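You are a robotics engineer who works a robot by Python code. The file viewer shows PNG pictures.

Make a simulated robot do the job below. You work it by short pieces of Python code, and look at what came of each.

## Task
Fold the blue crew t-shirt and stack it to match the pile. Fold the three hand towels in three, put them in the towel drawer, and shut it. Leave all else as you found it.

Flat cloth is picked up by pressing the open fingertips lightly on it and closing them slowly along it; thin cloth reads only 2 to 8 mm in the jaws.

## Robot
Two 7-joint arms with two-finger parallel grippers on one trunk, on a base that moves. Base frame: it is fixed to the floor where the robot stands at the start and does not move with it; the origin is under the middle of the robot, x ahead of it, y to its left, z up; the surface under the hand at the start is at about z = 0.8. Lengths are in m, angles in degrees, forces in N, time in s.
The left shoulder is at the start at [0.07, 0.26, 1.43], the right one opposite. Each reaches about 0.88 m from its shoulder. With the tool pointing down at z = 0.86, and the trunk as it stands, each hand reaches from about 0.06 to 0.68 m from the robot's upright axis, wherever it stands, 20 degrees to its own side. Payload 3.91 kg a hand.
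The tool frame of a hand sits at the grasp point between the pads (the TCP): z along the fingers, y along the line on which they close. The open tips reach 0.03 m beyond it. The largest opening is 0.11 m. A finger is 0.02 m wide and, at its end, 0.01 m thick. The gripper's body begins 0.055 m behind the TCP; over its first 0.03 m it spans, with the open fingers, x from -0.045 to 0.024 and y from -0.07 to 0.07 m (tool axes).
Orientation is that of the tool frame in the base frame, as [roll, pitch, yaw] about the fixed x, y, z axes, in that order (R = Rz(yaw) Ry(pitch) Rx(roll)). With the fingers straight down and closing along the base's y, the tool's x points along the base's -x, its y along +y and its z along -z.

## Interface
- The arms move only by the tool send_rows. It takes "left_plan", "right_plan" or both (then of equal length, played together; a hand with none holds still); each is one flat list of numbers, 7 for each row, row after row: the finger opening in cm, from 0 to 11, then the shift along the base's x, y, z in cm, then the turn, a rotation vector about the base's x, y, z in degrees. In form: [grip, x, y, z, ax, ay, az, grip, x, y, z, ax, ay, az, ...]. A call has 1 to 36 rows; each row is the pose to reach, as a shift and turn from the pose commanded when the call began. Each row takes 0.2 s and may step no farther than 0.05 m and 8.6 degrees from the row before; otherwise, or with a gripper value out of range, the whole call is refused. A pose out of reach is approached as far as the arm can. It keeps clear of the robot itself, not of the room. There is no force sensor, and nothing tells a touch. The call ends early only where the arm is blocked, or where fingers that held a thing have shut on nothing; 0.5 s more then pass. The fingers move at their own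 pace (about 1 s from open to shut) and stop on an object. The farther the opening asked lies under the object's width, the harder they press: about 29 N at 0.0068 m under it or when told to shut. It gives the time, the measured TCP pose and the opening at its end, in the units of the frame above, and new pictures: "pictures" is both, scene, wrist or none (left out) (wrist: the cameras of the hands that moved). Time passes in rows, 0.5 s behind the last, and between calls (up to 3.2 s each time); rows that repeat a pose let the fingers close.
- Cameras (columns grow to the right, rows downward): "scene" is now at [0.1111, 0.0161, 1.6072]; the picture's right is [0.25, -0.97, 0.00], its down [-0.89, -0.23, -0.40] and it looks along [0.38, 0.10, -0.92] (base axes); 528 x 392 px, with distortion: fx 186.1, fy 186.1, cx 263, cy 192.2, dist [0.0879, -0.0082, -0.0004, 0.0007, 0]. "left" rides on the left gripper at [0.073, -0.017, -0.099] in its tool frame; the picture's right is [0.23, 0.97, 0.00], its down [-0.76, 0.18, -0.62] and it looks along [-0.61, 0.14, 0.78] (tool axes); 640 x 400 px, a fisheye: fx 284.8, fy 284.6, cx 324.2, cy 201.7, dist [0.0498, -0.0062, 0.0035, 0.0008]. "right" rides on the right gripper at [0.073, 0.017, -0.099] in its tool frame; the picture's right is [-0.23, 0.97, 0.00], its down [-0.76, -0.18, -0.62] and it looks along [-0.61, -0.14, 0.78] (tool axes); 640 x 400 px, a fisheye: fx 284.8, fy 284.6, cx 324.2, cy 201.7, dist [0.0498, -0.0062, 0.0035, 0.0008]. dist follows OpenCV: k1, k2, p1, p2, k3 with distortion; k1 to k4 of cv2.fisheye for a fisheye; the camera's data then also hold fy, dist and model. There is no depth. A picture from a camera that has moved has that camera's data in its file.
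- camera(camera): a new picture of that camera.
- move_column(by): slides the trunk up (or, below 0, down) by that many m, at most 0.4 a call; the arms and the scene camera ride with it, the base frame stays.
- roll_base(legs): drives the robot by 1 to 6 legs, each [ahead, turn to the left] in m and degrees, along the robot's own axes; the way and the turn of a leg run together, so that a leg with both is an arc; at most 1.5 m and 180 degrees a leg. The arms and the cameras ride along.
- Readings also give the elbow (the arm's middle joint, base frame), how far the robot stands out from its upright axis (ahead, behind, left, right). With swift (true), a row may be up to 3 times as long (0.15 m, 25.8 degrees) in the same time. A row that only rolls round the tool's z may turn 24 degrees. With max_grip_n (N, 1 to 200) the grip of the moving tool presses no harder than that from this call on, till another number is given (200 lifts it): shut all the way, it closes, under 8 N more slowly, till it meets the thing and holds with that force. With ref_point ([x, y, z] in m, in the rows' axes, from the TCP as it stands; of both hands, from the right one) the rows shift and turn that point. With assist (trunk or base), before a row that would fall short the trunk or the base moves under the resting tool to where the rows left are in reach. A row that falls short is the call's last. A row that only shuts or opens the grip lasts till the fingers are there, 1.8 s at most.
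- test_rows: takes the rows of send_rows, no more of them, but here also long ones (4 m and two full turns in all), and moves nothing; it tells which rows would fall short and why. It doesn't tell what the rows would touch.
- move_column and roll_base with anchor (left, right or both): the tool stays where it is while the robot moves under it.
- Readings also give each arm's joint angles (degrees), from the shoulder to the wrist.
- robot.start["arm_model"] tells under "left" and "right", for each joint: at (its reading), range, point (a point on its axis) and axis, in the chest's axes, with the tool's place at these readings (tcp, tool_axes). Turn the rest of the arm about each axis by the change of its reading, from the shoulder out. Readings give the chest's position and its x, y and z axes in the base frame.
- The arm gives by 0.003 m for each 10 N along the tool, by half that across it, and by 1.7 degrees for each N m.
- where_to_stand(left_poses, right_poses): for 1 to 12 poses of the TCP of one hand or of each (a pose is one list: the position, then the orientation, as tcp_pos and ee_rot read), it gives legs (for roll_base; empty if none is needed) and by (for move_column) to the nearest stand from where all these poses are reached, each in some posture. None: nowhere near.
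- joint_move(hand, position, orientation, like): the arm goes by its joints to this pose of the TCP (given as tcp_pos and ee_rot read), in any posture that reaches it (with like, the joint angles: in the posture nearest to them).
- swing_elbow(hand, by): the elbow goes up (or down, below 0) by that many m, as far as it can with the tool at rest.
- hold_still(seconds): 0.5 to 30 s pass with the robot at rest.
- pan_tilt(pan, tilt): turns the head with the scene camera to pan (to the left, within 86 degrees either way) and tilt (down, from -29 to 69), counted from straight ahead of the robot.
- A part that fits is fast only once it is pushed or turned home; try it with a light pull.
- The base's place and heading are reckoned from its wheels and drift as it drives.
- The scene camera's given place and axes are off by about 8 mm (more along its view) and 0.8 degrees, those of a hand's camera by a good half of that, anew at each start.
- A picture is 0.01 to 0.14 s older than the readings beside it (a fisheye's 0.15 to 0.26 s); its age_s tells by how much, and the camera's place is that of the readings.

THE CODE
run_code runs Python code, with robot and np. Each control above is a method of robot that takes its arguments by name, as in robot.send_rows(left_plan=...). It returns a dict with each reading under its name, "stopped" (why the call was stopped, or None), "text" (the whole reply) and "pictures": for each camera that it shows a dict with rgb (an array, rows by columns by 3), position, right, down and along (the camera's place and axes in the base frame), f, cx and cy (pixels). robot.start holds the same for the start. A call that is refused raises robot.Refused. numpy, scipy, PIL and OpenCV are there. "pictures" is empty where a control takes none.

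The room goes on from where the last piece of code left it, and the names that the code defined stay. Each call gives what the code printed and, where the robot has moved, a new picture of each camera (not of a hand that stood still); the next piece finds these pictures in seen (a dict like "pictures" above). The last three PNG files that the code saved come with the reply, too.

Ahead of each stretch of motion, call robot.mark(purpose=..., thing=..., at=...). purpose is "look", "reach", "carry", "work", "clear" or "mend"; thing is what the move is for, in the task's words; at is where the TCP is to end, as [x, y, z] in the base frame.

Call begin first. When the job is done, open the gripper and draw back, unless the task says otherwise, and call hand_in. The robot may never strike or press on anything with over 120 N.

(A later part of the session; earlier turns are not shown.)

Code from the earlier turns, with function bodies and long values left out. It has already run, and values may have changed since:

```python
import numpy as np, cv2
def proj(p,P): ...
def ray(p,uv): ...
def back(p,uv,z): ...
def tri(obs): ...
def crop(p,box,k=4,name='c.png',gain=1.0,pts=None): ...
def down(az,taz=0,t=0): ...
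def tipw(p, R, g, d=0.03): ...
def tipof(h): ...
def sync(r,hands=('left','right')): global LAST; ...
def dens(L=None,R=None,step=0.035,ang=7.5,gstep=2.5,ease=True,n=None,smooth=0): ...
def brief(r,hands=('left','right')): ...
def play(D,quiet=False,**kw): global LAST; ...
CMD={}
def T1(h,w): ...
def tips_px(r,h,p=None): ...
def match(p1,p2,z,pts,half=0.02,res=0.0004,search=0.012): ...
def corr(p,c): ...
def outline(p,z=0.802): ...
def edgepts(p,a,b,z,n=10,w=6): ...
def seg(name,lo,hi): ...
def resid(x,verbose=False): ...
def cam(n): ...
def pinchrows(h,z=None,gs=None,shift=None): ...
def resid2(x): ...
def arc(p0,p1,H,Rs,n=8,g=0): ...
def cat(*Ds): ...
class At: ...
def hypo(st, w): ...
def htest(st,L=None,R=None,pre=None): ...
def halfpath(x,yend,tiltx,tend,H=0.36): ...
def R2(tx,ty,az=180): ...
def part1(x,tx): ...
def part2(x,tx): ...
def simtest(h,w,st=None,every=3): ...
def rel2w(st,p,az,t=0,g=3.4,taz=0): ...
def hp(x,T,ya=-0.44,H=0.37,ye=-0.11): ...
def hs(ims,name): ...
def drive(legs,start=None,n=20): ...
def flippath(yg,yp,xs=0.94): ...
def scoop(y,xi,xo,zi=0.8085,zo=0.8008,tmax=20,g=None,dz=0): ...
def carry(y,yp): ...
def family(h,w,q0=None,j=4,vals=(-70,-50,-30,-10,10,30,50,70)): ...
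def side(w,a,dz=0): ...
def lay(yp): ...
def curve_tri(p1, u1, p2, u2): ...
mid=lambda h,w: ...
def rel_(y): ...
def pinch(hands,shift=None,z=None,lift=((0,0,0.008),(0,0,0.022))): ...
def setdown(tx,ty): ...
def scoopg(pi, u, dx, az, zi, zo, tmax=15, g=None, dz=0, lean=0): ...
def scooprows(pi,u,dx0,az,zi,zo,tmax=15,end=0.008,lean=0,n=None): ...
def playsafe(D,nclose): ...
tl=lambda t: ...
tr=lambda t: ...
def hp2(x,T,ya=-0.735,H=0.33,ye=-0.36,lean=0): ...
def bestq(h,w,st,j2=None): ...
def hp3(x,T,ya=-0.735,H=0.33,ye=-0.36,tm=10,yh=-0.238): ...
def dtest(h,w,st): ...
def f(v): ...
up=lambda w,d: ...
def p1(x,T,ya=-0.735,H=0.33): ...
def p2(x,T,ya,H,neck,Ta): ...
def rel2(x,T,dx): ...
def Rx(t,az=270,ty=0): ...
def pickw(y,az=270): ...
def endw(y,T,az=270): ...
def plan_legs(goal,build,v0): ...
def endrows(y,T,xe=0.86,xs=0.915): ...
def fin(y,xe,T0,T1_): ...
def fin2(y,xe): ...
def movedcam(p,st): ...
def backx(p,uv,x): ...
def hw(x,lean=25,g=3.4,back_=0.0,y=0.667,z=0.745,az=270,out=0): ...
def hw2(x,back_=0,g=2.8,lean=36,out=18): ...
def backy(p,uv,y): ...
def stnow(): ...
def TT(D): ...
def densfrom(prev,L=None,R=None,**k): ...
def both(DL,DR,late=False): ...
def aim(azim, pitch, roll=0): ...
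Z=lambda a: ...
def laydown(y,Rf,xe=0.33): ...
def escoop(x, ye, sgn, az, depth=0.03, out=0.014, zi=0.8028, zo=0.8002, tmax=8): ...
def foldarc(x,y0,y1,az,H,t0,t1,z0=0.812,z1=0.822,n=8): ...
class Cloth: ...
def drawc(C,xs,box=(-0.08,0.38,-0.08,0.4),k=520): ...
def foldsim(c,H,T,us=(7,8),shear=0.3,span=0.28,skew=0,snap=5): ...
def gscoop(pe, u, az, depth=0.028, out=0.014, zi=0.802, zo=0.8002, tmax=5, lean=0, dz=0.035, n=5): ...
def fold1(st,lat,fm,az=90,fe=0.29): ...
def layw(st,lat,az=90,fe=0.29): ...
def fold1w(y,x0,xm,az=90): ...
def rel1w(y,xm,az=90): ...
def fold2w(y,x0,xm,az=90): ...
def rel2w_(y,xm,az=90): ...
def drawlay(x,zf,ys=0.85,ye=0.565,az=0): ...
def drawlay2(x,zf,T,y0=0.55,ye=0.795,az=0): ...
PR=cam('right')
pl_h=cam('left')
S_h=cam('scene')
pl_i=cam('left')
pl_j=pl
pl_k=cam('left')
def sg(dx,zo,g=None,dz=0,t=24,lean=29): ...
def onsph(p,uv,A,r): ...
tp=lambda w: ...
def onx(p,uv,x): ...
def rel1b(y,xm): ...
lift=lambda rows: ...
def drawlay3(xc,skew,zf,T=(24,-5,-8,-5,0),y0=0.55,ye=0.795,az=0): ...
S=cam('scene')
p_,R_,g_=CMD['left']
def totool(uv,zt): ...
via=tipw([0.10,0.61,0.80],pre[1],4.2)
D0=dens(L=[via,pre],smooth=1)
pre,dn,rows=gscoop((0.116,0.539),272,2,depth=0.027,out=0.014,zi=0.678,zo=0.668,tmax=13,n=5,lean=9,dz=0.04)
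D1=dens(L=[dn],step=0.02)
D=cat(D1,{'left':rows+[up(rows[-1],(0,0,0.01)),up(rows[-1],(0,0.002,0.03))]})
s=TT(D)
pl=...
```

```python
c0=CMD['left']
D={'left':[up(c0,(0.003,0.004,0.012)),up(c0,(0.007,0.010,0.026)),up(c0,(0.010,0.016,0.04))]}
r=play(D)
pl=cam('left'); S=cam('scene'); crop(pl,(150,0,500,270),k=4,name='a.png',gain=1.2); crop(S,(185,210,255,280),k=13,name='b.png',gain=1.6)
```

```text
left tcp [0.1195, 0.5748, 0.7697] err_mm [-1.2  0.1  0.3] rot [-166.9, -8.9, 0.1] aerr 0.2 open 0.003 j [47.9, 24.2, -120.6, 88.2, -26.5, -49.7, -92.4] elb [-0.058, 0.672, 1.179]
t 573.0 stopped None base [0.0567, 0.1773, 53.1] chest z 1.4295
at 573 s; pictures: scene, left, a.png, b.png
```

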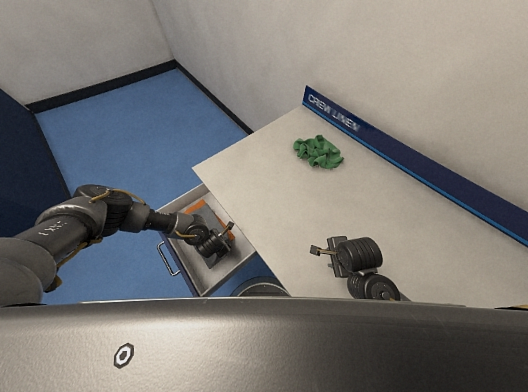

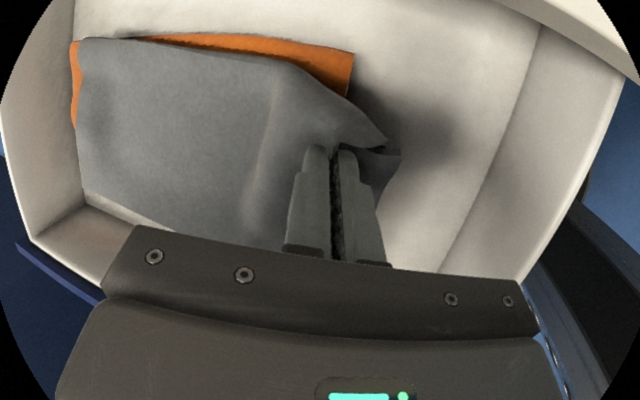

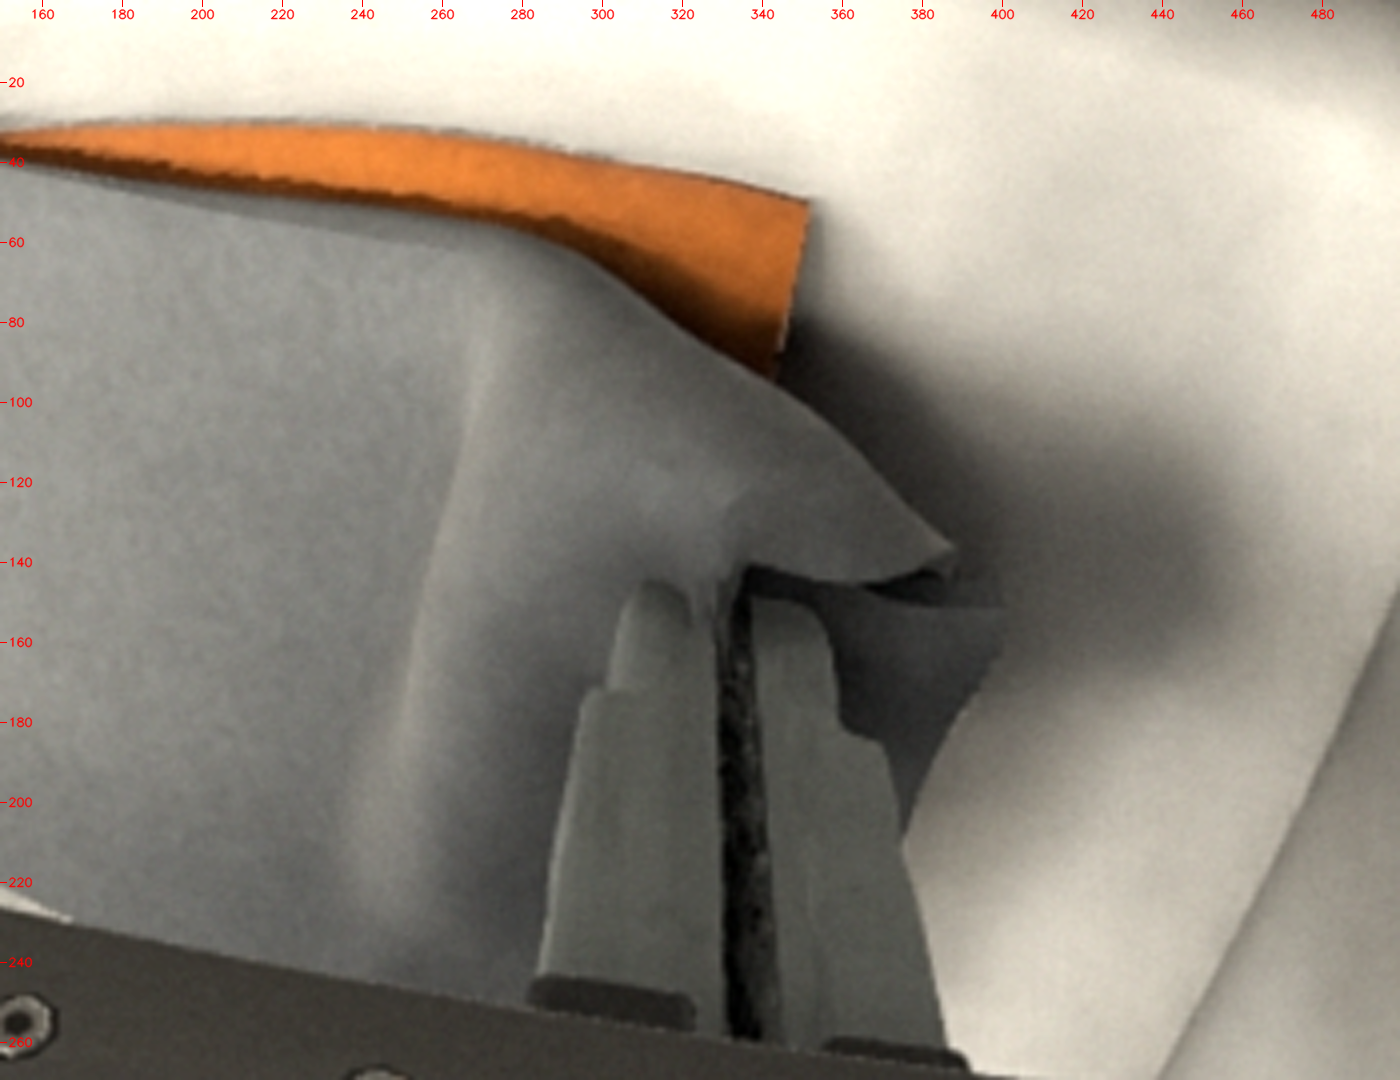

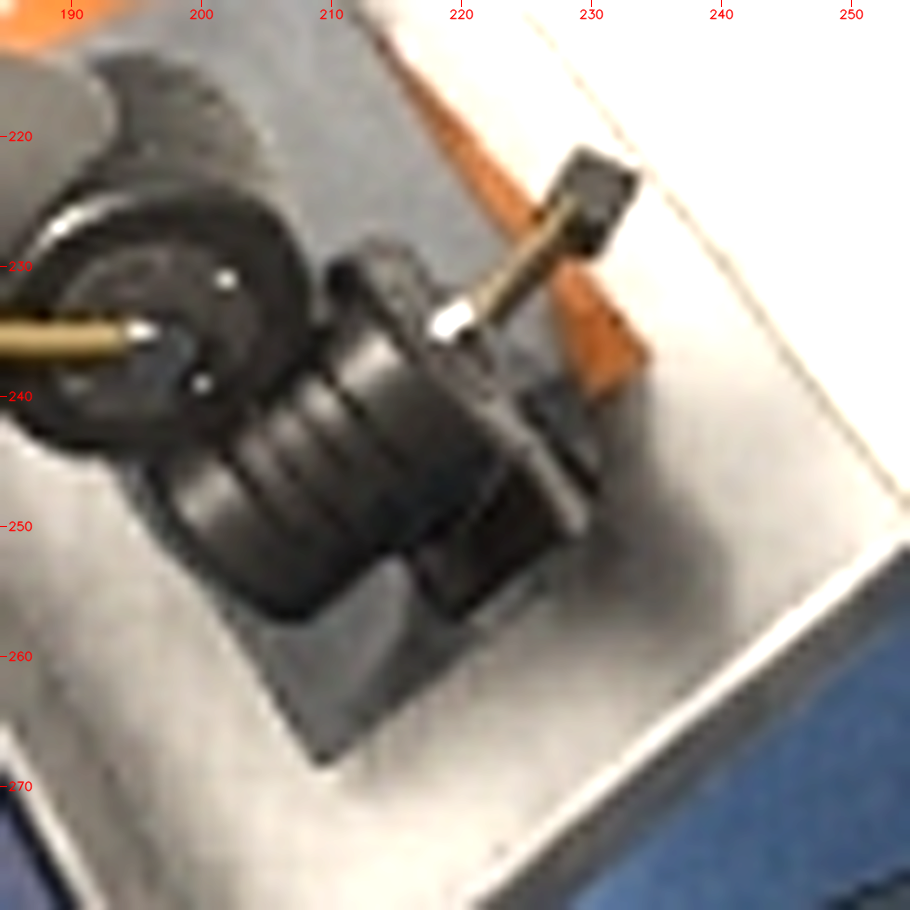

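```python
R_=CMD['left'][1]; T0=tipof('left'); print(T0)
wl=[tipw([0.124,0.573,0.725],R_,0),tipw([0.121,0.565,0.706],R_,0),tipw([0.118,0.557,0.692],R_,0),tipw([0.117,0.554,0.686],R_,0),tipw([0.117,0.551,0.686],R_,1.8),tipw([0.117,0.544,0.692],R_,2.6),tipw([0.115,0.544,0.715],R_,3.0),tipw([0.11,0.55,0.755],R_,3.4),tipw([0.115,0.56,0.795],R_,3.6)]
D={'left':wl}; s=TT(D); print(s)
if 'every row' in s:
    r=play(D)
    pl=cam('left'); S=cam('scene'); crop(pl,(100,0,450,270),k=4,name='a.png',gain=1.2)
```

```text
[0.1251 0.5815 0.7405]
every row is in reach
left tcp [0.1092, 0.5537, 0.8238] err_mm [-1.3  0.5 -0.1] rot [-166.8, -9.1, 0.0] aerr 0.3 open 0.0371 j [49.5, 27.8, -116.0, 102.2, -39.0, -58.3, -83.5] elb [-0.073, 0.686, 1.192]
t 575.7 stopped None base [0.0567, 0.1773, 53.1] chest z 1.4286
at 576 s; pictures: scene, left, a.png
```

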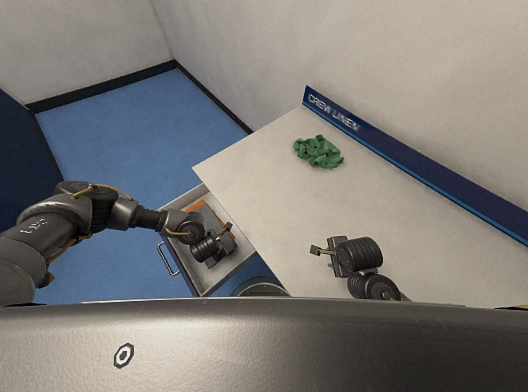

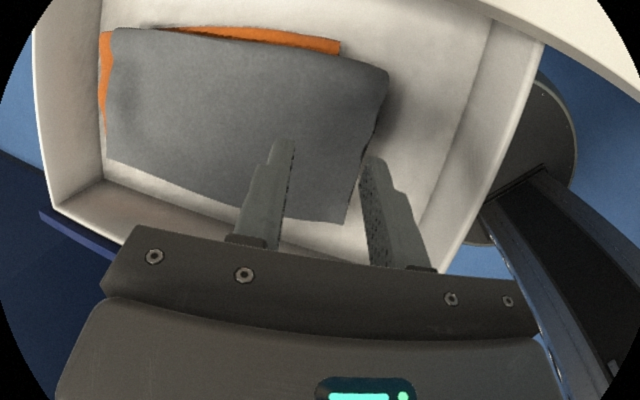

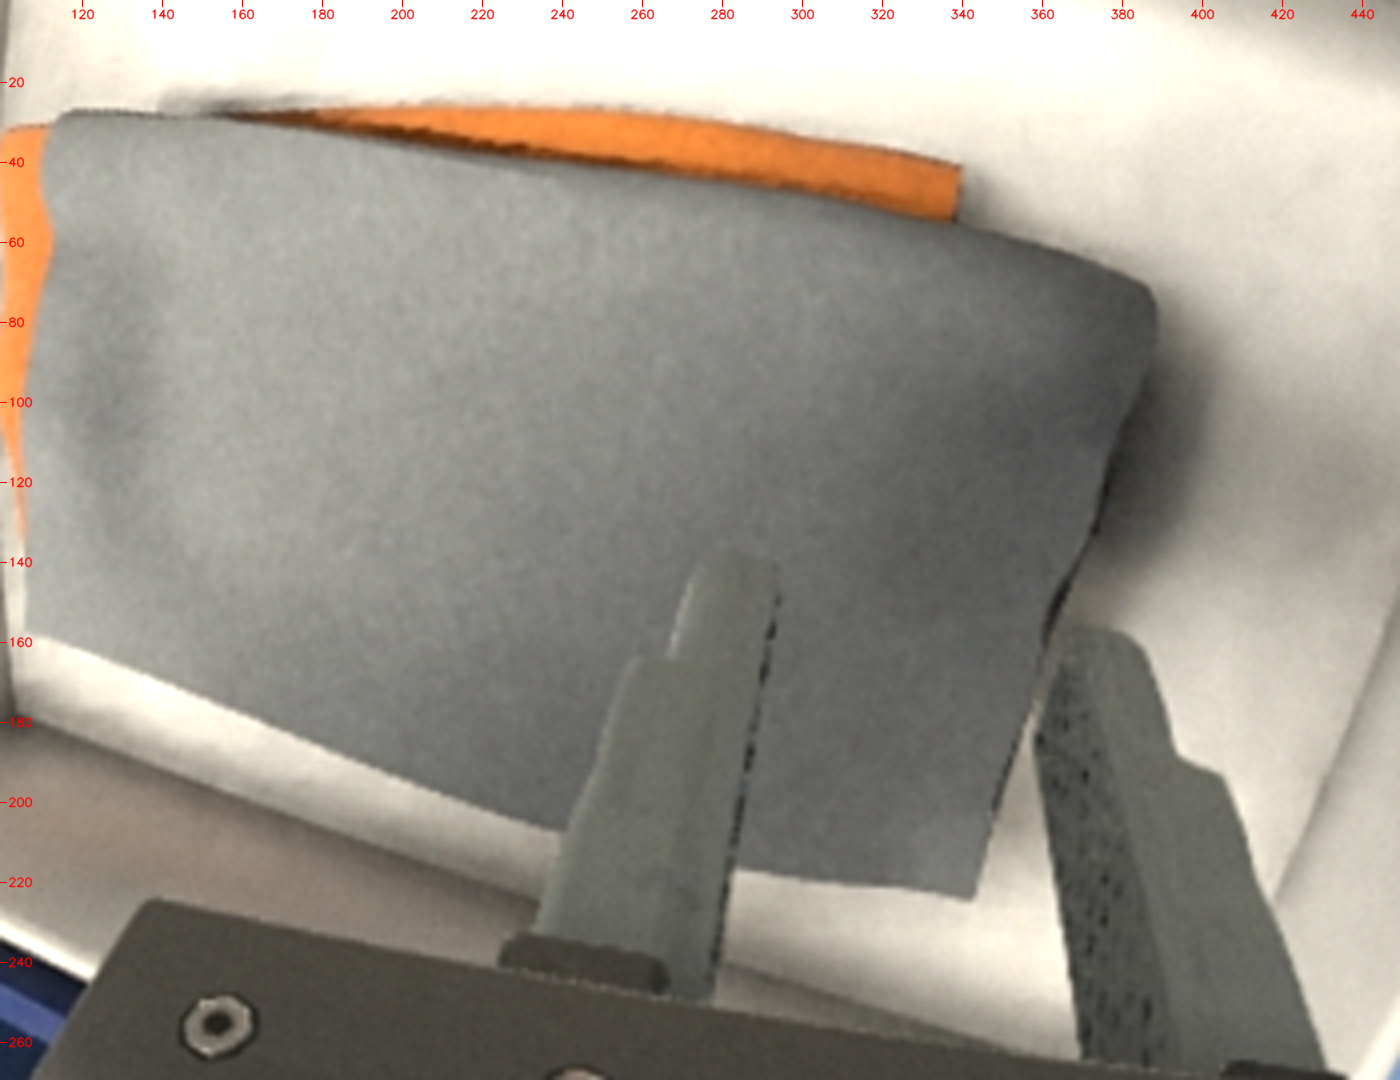

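```python
crop(pl_k,(470,0,590,170),k=7,name='a.png',gain=1.3)
crop(PR,(495,0,640,190),k=6,name='b.png',gain=1.5)
crop(pl_i,(515,0,640,200),k=6,name='c.png',gain=1.3)
for nm,uv in (('P1',(635,221)),('P2',(534,220)),('P3',(591,259)),('P4',(548,165)),('P5',(605,81)),('P6',(545,81))):
    print(nm,back(pl_h,uv,0.803).round(3),back(pl_h,uv,0.83).round(3))
```

```text
P1 [0.894 0.473 0.803] [0.857 0.524 0.83 ]
P2 [0.7   0.68  0.803] [0.685 0.708 0.83 ]
P3 [0.766 0.522 0.803] [0.743 0.567 0.83 ]
P4 [0.752 0.72  0.803] [0.731 0.743 0.83 ]
P5 [0.918 0.727 0.803] [0.878 0.75  0.83 ]
P6 [0.807 0.798 0.803] [0.78  0.812 0.83 ]
at 576 s; pictures: a.png, b.png, c.png
```

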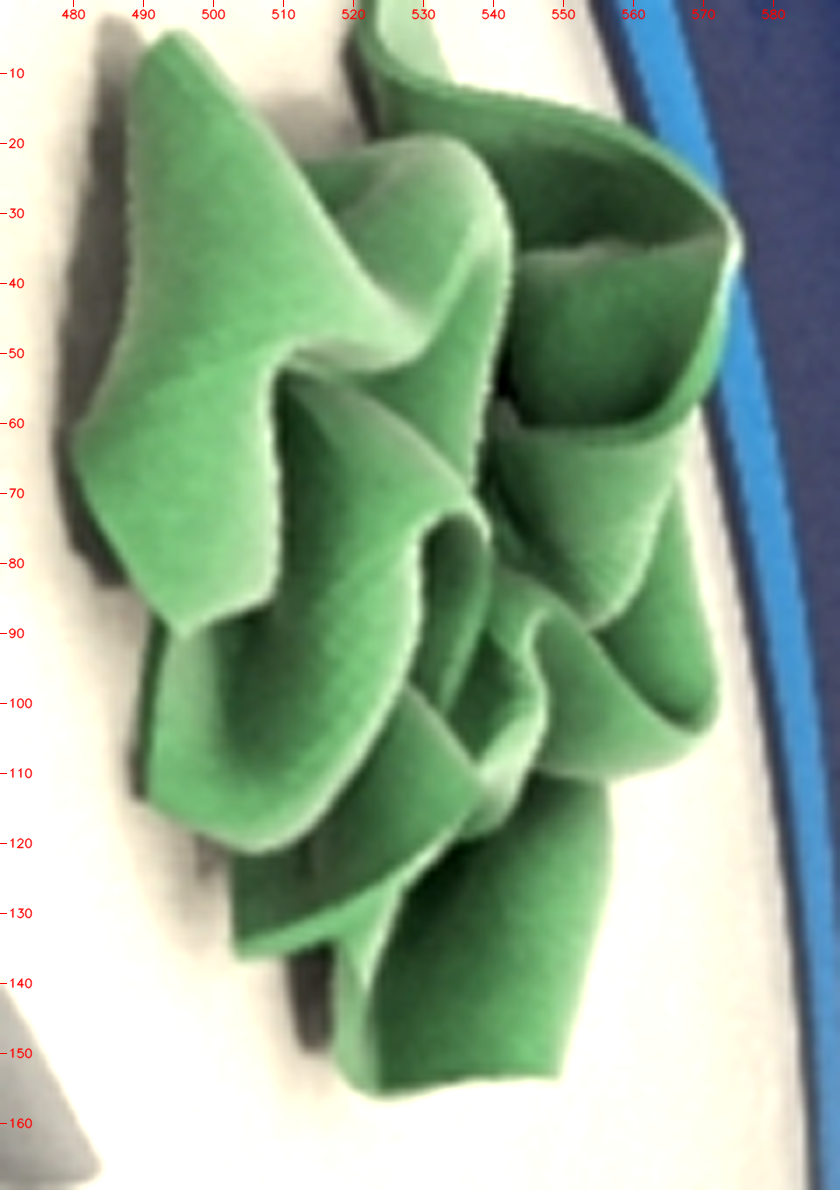

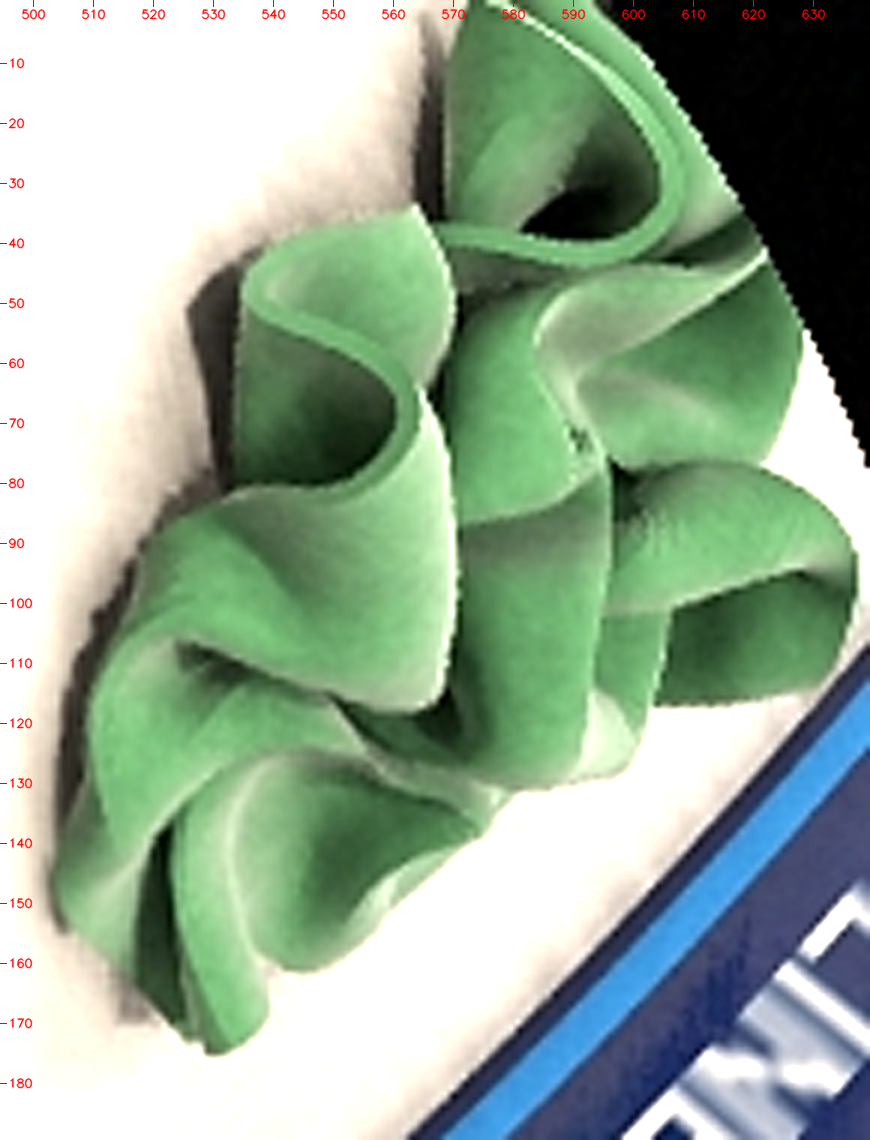

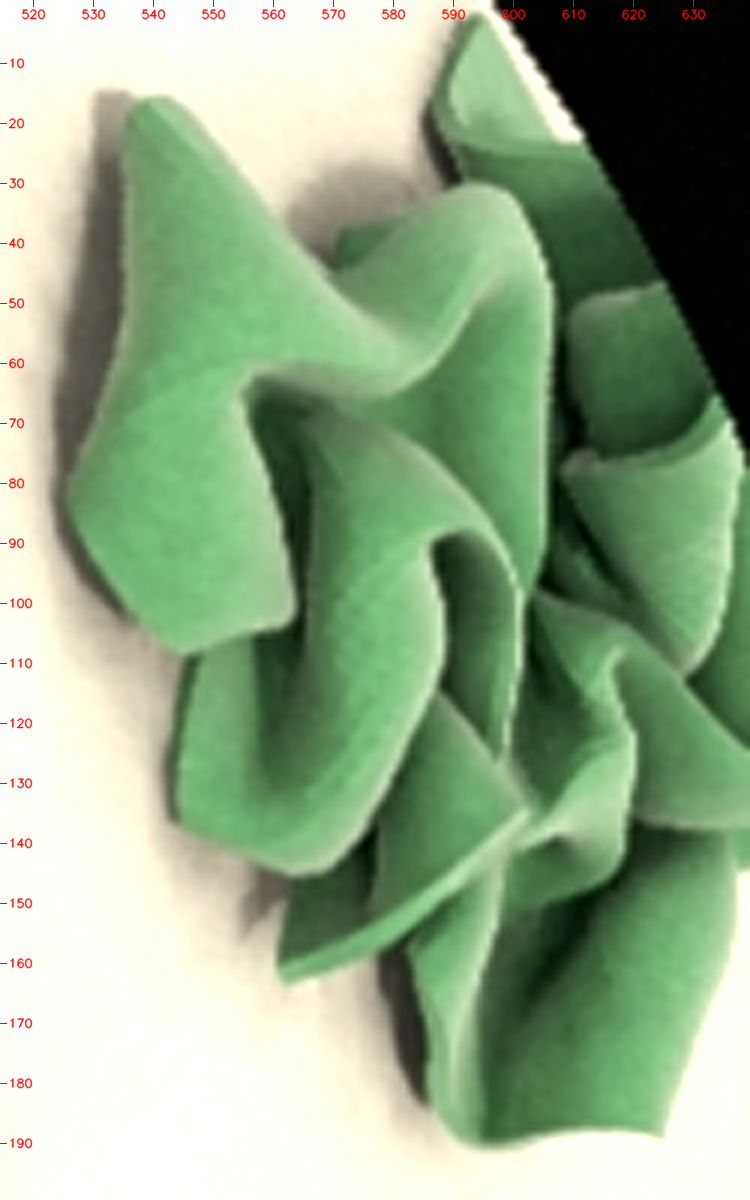

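```python
print('P3',tri([(pl_h,(591,259)),(pl_i,(625,189)),(pl_k,(550,153.5)),(PR,(564,33))]))
print('P3b',tri([(pl_h,(591,259)),(pl_i,(625,189)),(pl_k,(550,153.5))]))
print('bend',tri([(pl_h,(563,255)),(pl_i,(596,191)),(pl_k,(524,156)),(PR,(536,47))]))
print('P2',tri([(pl_h,(534,220)),(pl_i,(561,162)),(pl_k,(503.5,136))]))
print('P2top',tri([(pl_h,(577,203)),(pl_i,(602,135)),(pl_k,(538,112))]))
print('P6',tri([(pl_h,(545,81)),(pl_i,(540,16)),(pl_k,(494,4))]))
print('P4',tri([(pl_h,(548,165)),(pl_i,(563,103)),(pl_k,(509,85))]))
print('P5',tri([(pl_h,(605,81)),(pl_i,(595,1))]))
crop(S_h,(262,150,326,195),k=16,name='a.png',gain=1.3,pts=None)
crop(pl_j,(505,0,640,180),k=6,name='b.png',gain=1.3)
for q in ([0.74,0.58,0.835],): print(proj(S_h,np.array(q)))
S=cam('scene'); crop(S,(285,125,350,175),k=16,name='c.png',gain=1.3)
```

```text
P3 (array([0.7046, 0.6239, 0.8568]), [[-9.7, 4.3], [-2.7, -9.7], [-2.7, 8.9], [13.4, 15.3]])
P3b (array([0.7122, 0.617 , 0.8583]), [[-3.9, 3.5], [2.3, -12.4], [0.6, 6.4]])
bend (array([0.7046, 0.6062, 0.8173]), [[-2.0, 4.0], [2.2, -11.1], [-1.0, 5.4], [0.3, -0.5]])
P2 (array([0.6869, 0.6956, 0.8179]), [[-2.7, 2.7], [2.2, -9.5], [-0.3, 5.2]])
P2top (array([0.7276, 0.6918, 0.8492]), [[-2.3, 3.8], [0.7, -11.4], [0.2, 5.7]])
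P6 (array([0.7916, 0.7996, 0.8144]), [[0.0, 5.1], [-3.4, -10.5], [0.9, 4.9]])
P4 (array([0.7309, 0.7366, 0.8238]), [[-2.1, 4.2], [0.4, -10.4], [0.1, 4.8]])
P5 (array([0.7981, 0.7882, 0.8763]), [[-4.8, 7.3], [3.0, -9.0]])
[299.8746 187.2179]
at 576 s; pictures: a.png, b.png, c.png
```

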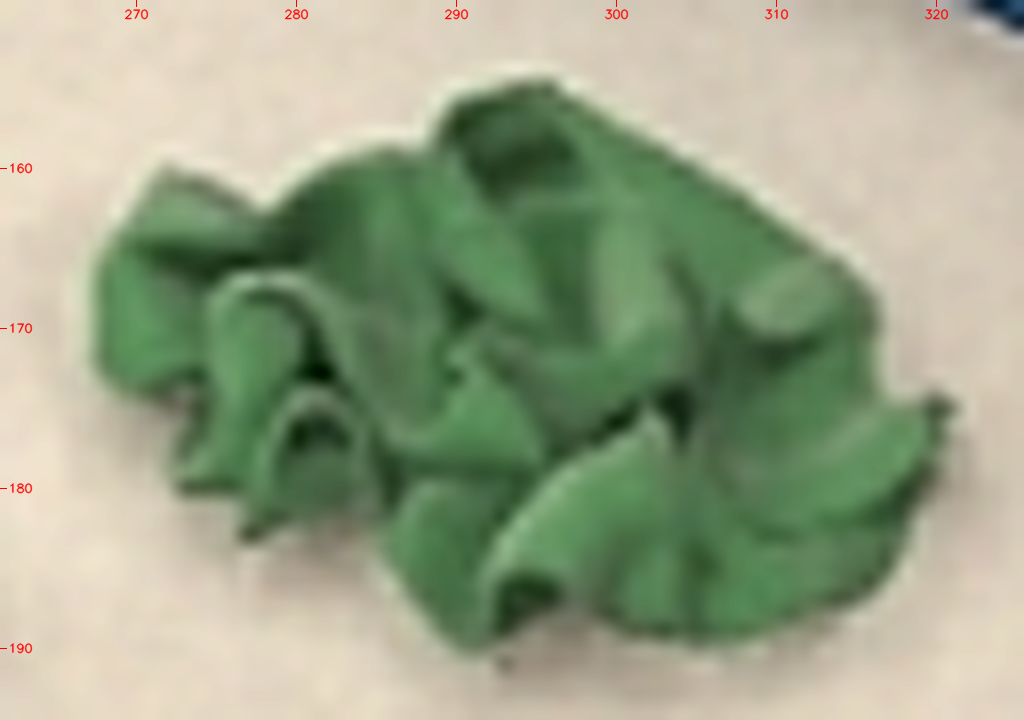

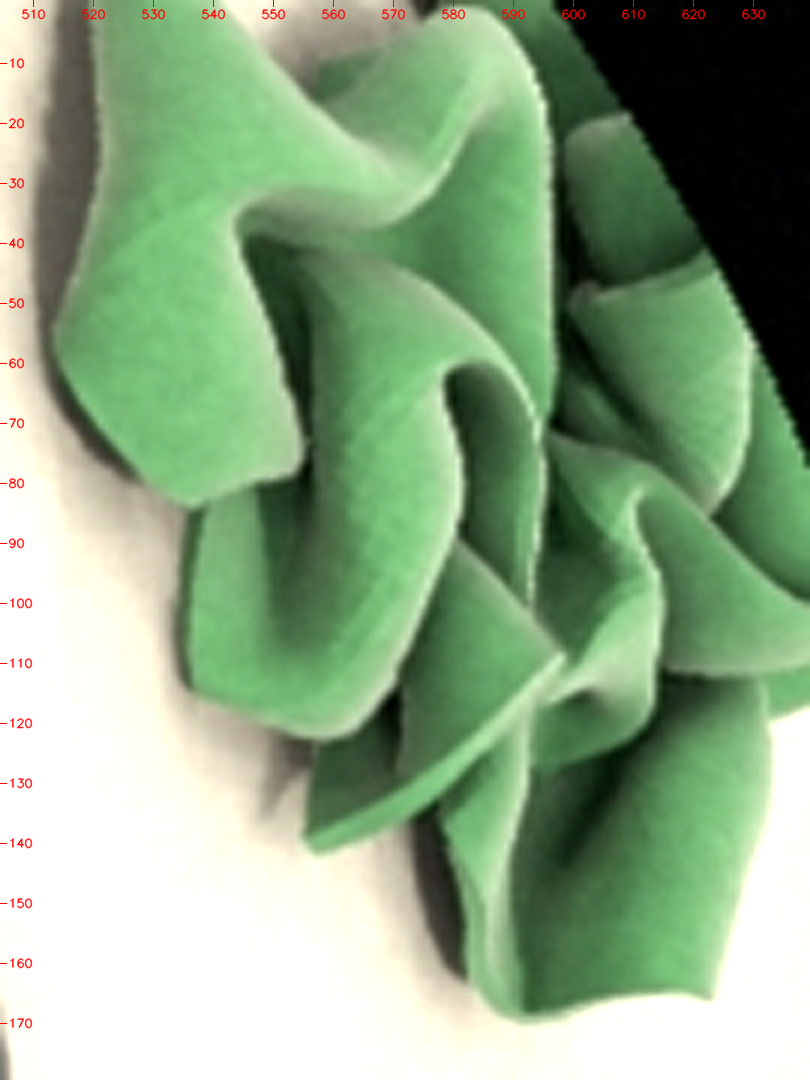

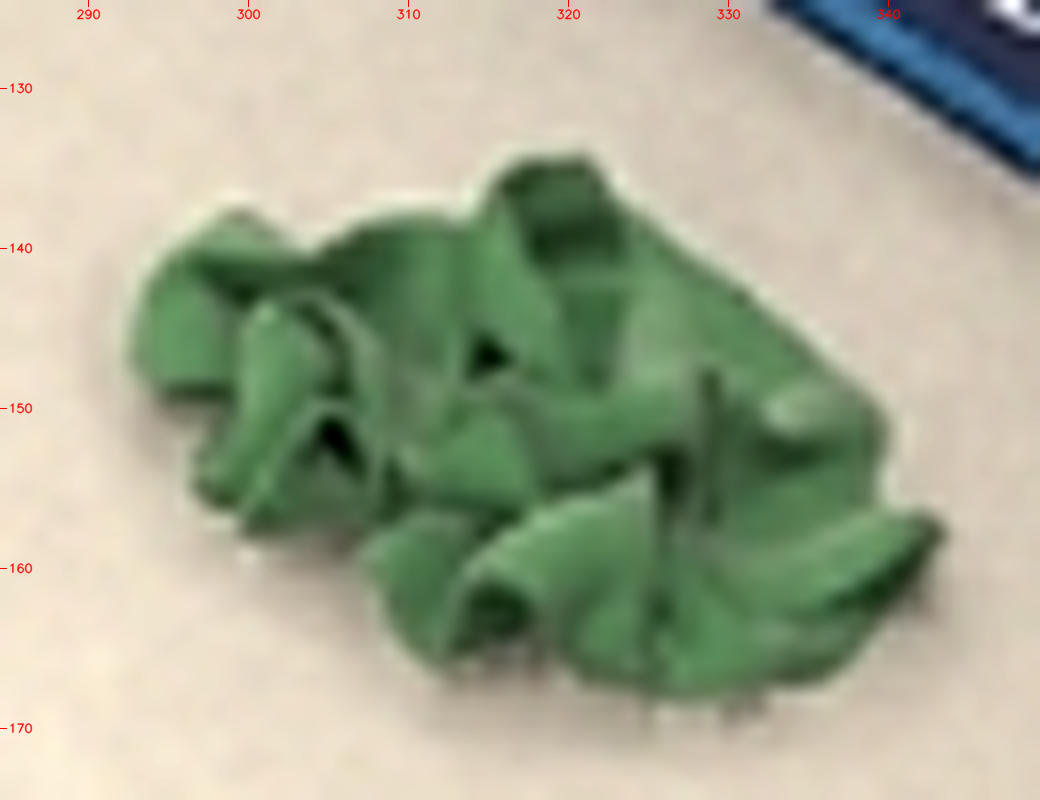

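```python
S=cam('scene')
print('P2',tri([(pl_h,(534,220)),(pl_j,(556,141)),(pl_k,(503.5,136)),(S_h,(276.7,183.3))]))
print('P2top',tri([(pl_h,(577,203)),(pl_j,(598,109)),(pl_k,(538,112)),(S_h,(281.5,174))]))
print('nb',tri([(pl_h,(523,190)),(pl_j,(536,114)),(pl_k,(491,114)),(S_h,(272.5,180))]))
print('now',back(S,(299.7,157.7),0.812).round(3))
for stx in ((0.057,0.177,0,0),(0.075,0.186,0,0),(0.09,0.195,0,0)):
    for lean in (35,45):
        w=[tipw([0.40,0.45,0.93],down(0,0,15),3),tipw([0.63,0.69,0.88],down(5,5,lean),3),tipw([0.70,0.695,0.815],down(5,5,lean),3)]
        print(stx,lean,dtest('left',w,stx))
```

```text
P2 (array([0.6973, 0.687 , 0.8113]), [[1.5, -0.5], [0.9, -1.1], [-0.5, 0.3], [-0.3, 0.4]])
P2top (array([0.7366, 0.6891, 0.8469]), [[1.1, -0.7], [-0.3, -1.0], [0.7, 0.4], [-0.2, 0.4]])
nb (array([0.7067, 0.7201, 0.8012]), [[1.3, 1.4], [0.8, -1.5], [-1.4, -0.3], [-0.2, 0.2]])
now [0.696 0.699 0.812]
(0.057, 0.177, 0, 0) 35 every row is in reach
(0.057, 0.177, 0, 0) 45 every row is in reach
(0.075, 0.186, 0, 0) 35 every row is in reach
(0.075, 0.186, 0, 0) 45 every row is in reach
(0.09, 0.195, 0, 0) 35 every row is in reach
(0.09, 0.195, 0, 0) 45 every row is in reach
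at 576 s; pictures: scene
```

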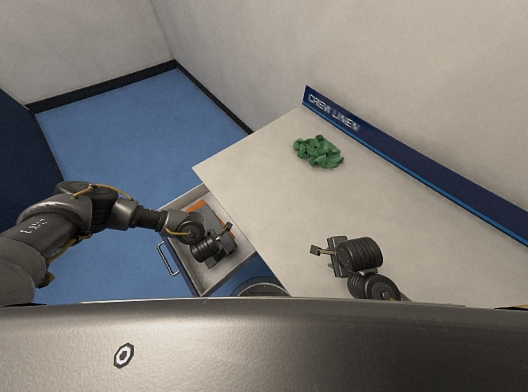

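```python
st=stnow()
w=[tipw([0.10,0.60,0.87],down(10,40,12),3.4),rel2w(st,[0.47,0.40,0.94],8,28,3.0,10)]
D=dens(L=w,smooth=1); s=TT(D); print(s,len(D['left'])); drive([[0.02,-52]])
if 'every row' in s:
    robot.mark(purpose='reach',thing='corner of the green hand towel',at=[0.53,0.59,0.965])
    r=play(D,quiet=True)
    r=robot.roll_base(legs=[[0.02,-52]]); sync(r); brief(r)
    S=cam('scene'); pl=cam('left'); crop(S,(150,130,240,200),k=12,name='a.png',gain=1.3)
```

```text
every row is in reach 11
end [0.074 0.186 1.1  ] mast max x 0.110 nearest leg 0.793
left tcp [0.5303, 0.5854, 0.9664] err_mm [0. 0. 0.] rot [-178.9, -27.9, 7.8] aerr 0.0 open 0.0312 j [57.4, 63.2, -98.3, 112.3, -34.6, -47.1, -54.1] elb [0.313, 0.769, 1.318]
right tcp [0.3375, -0.0418, 0.931] err_mm [0. 0. 0.] rot [171.8, 0.7, 94.7] aerr 0.0 open 0.0358 j [-15.2, 27.0, -40.4, 129.9, 35.8, -95.9, 96.5] elb [0.076, -0.228, 1.089]
t 581.2 stopped None base [0.0766, 0.1883, -0.5] chest z 1.4288
at 581 s; pictures: scene, right, left, a.png
```

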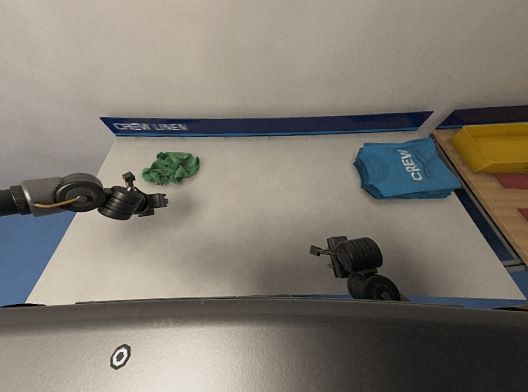

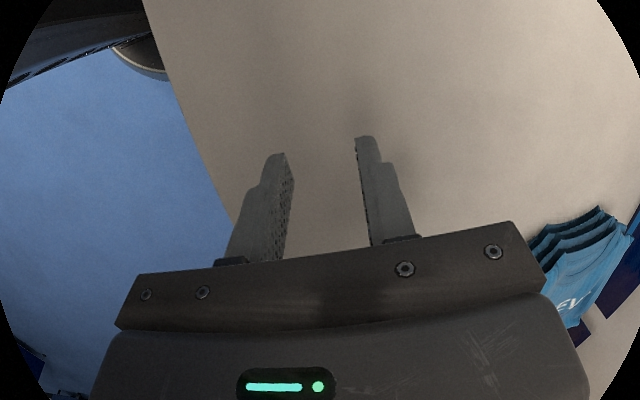

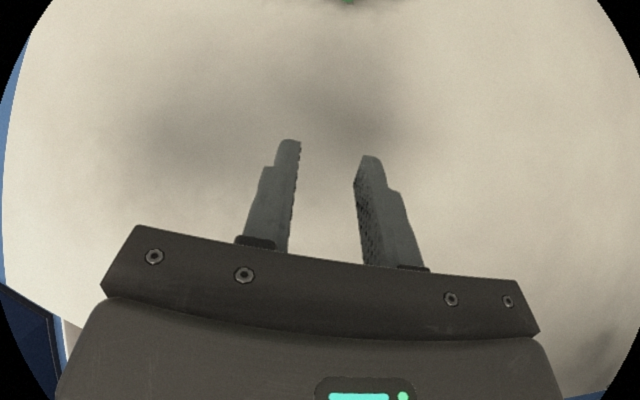

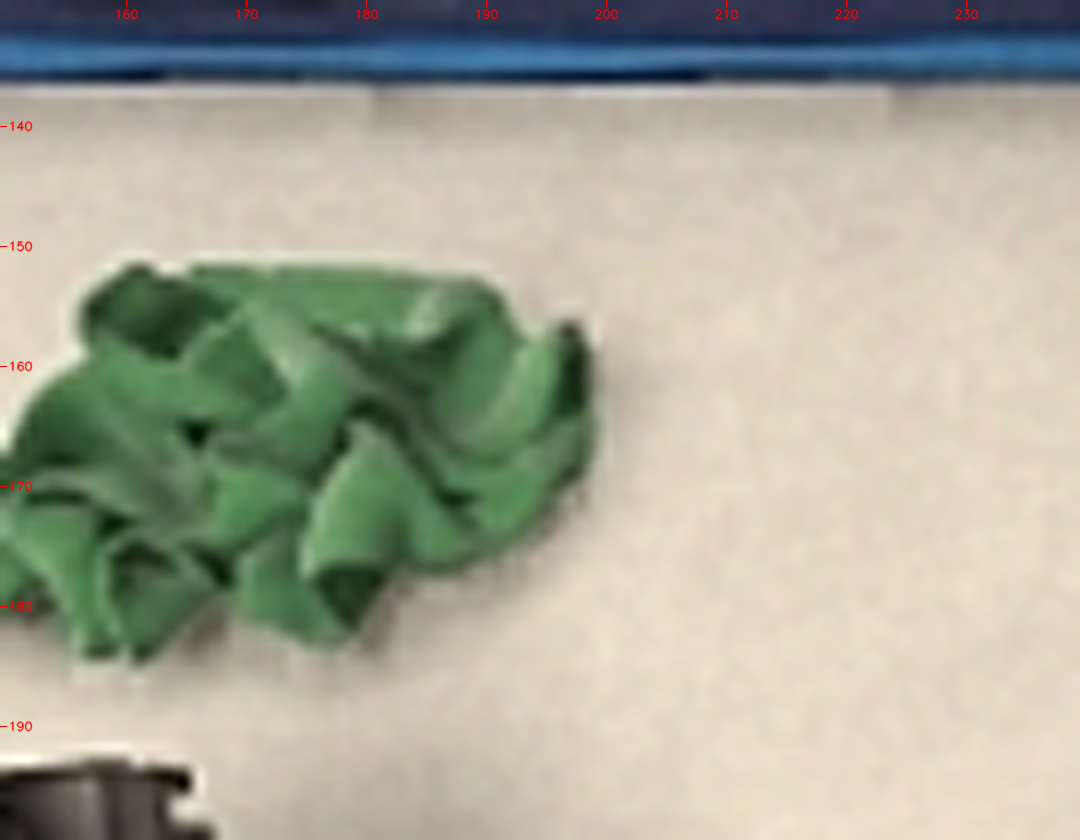

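```python
print(back(S,(161,184.5),0.811).round(3))
w=[tipw([0.645,0.685,0.865],down(3,3,42),3.0)]
D=dens(L=w); s=TT(D); print(s,len(D['left']))
if 'every row' in s:
    robot.mark(purpose='reach',thing='corner of the green hand towel',at=w[-1][0].round(3).tolist())
    r=play(D)
```

```text
[0.706 0.687 0.811]
every row is in reach 6
left tcp [0.6249, 0.6836, 0.8874] err_mm [-0.1 -0.3  0.1] rot [-179.7, -41.9, 2.6] aerr 0.3 open 0.0312 j [47.1, 57.4, -100.6, 76.5, 3.7, -21.2, -83.5] elb [0.313, 0.748, 1.268]
t 583.0 stopped None base [0.0766, 0.1883, -0.4] chest z 1.4288
at 583 s; pictures: scene, left
```

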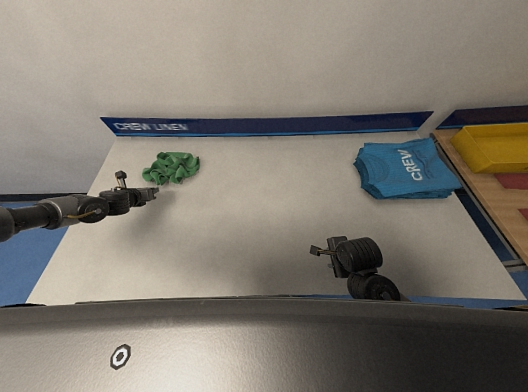

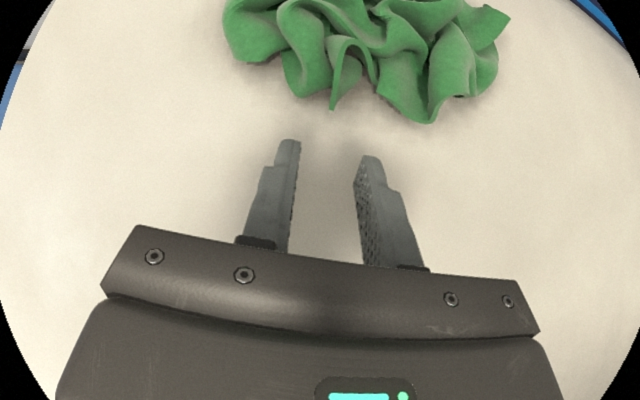

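```python
pl_m=cam('left'); S_m=cam('scene'); crop(pl_m,(200,0,480,200),k=5,name='a.png',gain=1.3)
```

```text
at 583 s; pictures: a.png
```

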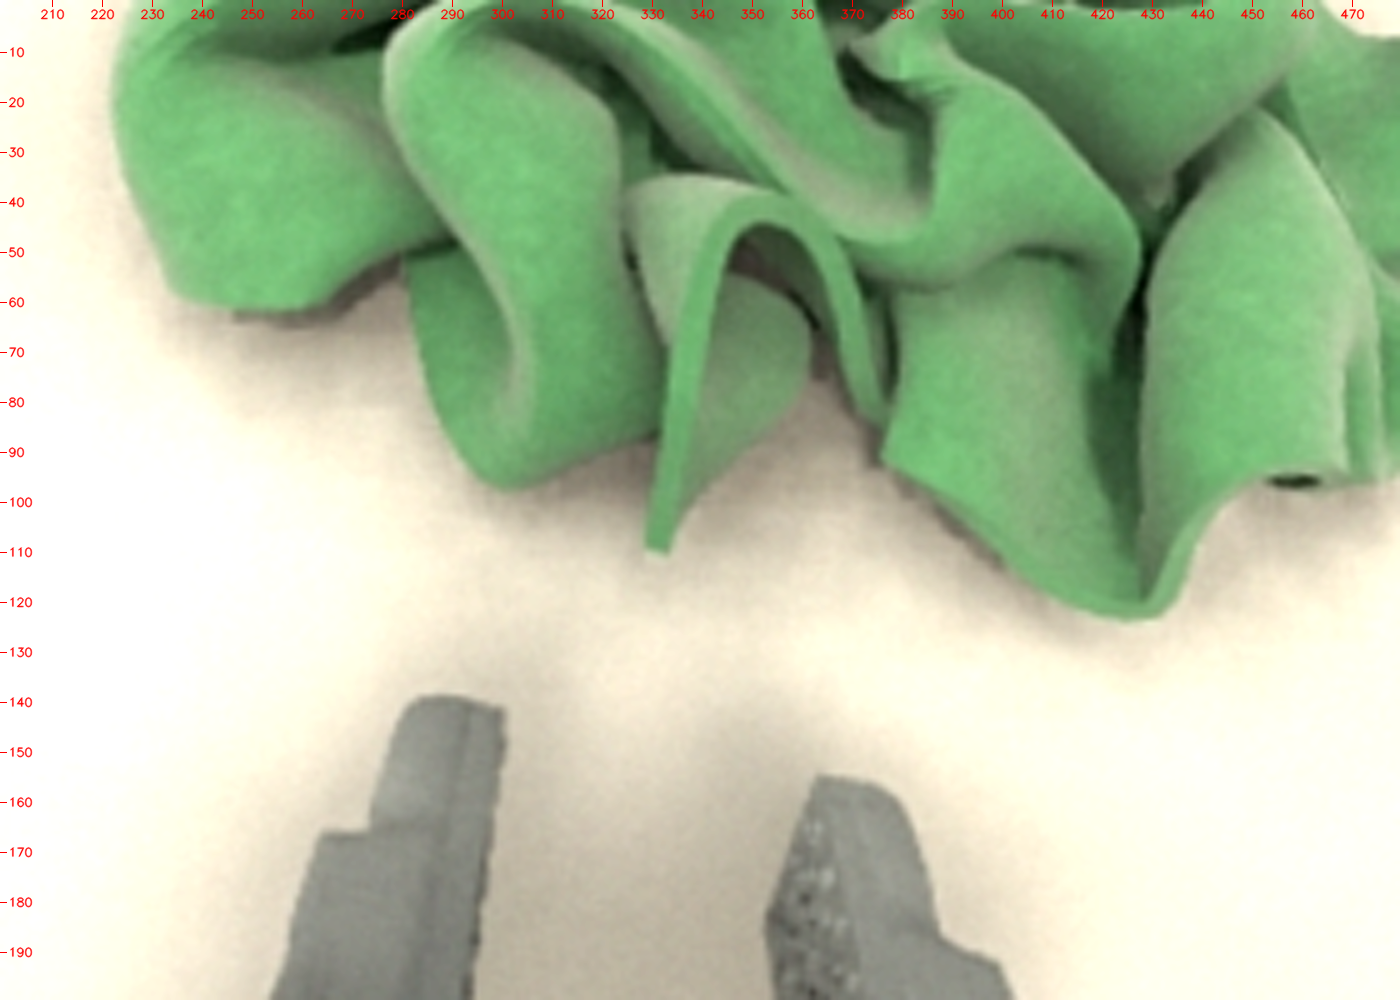

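```python
print(tri([(pl_m,(331,110)),(S_m,(161,184.5))]))
print('top',tri([(pl_m,(352,39)),(S_m,(161.5,174))]))
print('nb',tri([(pl_m,(301,98)),(S_m,(157,184.3))]))
print('far corner',tri([(pl_m,(510,18)),(S_m,(197.3,156.3))]))
for z in (0.803,0.81,0.82): print(z,[back(pl_m,uv,z)[:2].round(4) for uv in ((331,110),(342,95),(361,72),(301,98),(330,87),(376,92))])
crop(pl_m,(420,0,540,120),k=8,name='a.png',gain=1.3)
```

```text
(array([0.6998, 0.6847, 0.8154]), [[1.9, -3.5], [-0.2, 0.6]])
top (array([0.7497, 0.6847, 0.836 ]), [[0.2, -1.3], [0.1, 0.2]])
nb (array([0.7061, 0.7087, 0.8077]), [[1.7, -3.0], [-0.2, 0.5]])
far corner (array([0.8613, 0.5313, 0.8343]), [[0.7, -3.7], [0.3, 0.8]])
0.803 [array([0.7019, 0.6844]), array([0.7172, 0.6787]), array([0.7432, 0.6675]), array([0.7054, 0.7095]), array([0.7213, 0.6895]), array([0.7289, 0.6517])]
0.81 [array([0.699, 0.685]), array([0.7137, 0.6795]), array([0.7388, 0.6687]), array([0.7023, 0.7092]), array([0.7176, 0.6899]), array([0.725 , 0.6534])]
0.82 [array([0.6947, 0.6859]), array([0.7087, 0.6806]), array([0.7326, 0.6703]), array([0.6979, 0.7089]), array([0.7125, 0.6906]), array([0.7195, 0.6559])]
at 583 s; pictures: a.png
```

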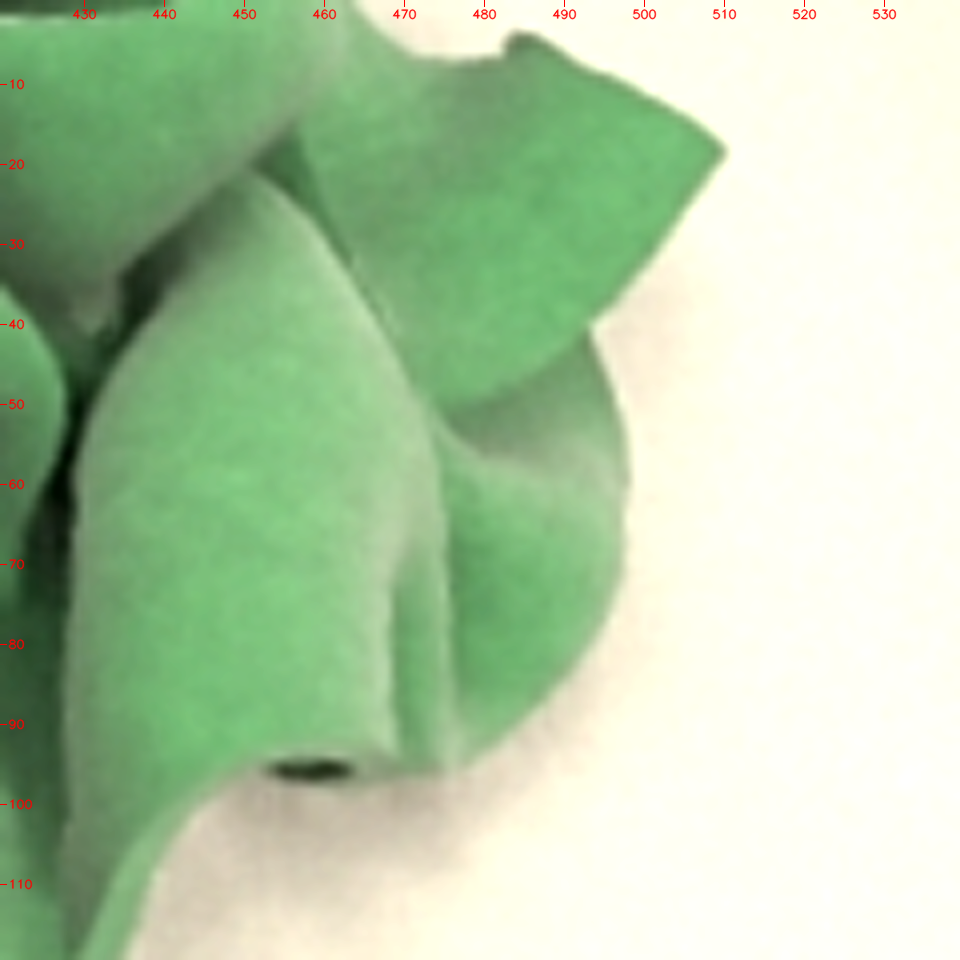

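```python
R=down(-3,-3,55); zt=R.apply([0,0,1]); T=np.array([0.718,0.6835,0.8118])
w=[tipw(T-zt*0.045,R,2.3),tipw(T,R,2.2)]
D0=dens(L=w,step=0.02,smooth=1)
cl=[tipw(T,R,0)]*4
D=cat(D0,{'left':cl+[up(cl[-1],(-0.003,0,0.008)),up(cl[-1],(-0.01,0,0.024))]}); s=TT(D); print(s,len(D0['left']))
if 'every row' in s:
    robot.mark(purpose='reach',thing='corner of the green hand towel',at=cl[-1][0].round(3).tolist())
    r=playsafe(D,len(D0['left'])+4)
    pl=cam('left'); crop(pl,(200,0,480,260),k=4,name='a.png',gain=1.3)
```

```text
every row is in reach 6
left tcp [0.684, 0.6851, 0.8531] err_mm [0.5 0.3 0.1] rot [179.9, -54.9, -3.1] aerr 0.2 open 0.003 j [40.2, 43.7, -99.5, 47.5, 21.4, -3.3, -86.5] elb [0.334, 0.685, 1.201]
t 586.6 stopped None base [0.0766, 0.1883, -0.4] chest z 1.4288
at 587 s; pictures: scene, left, a.png
```

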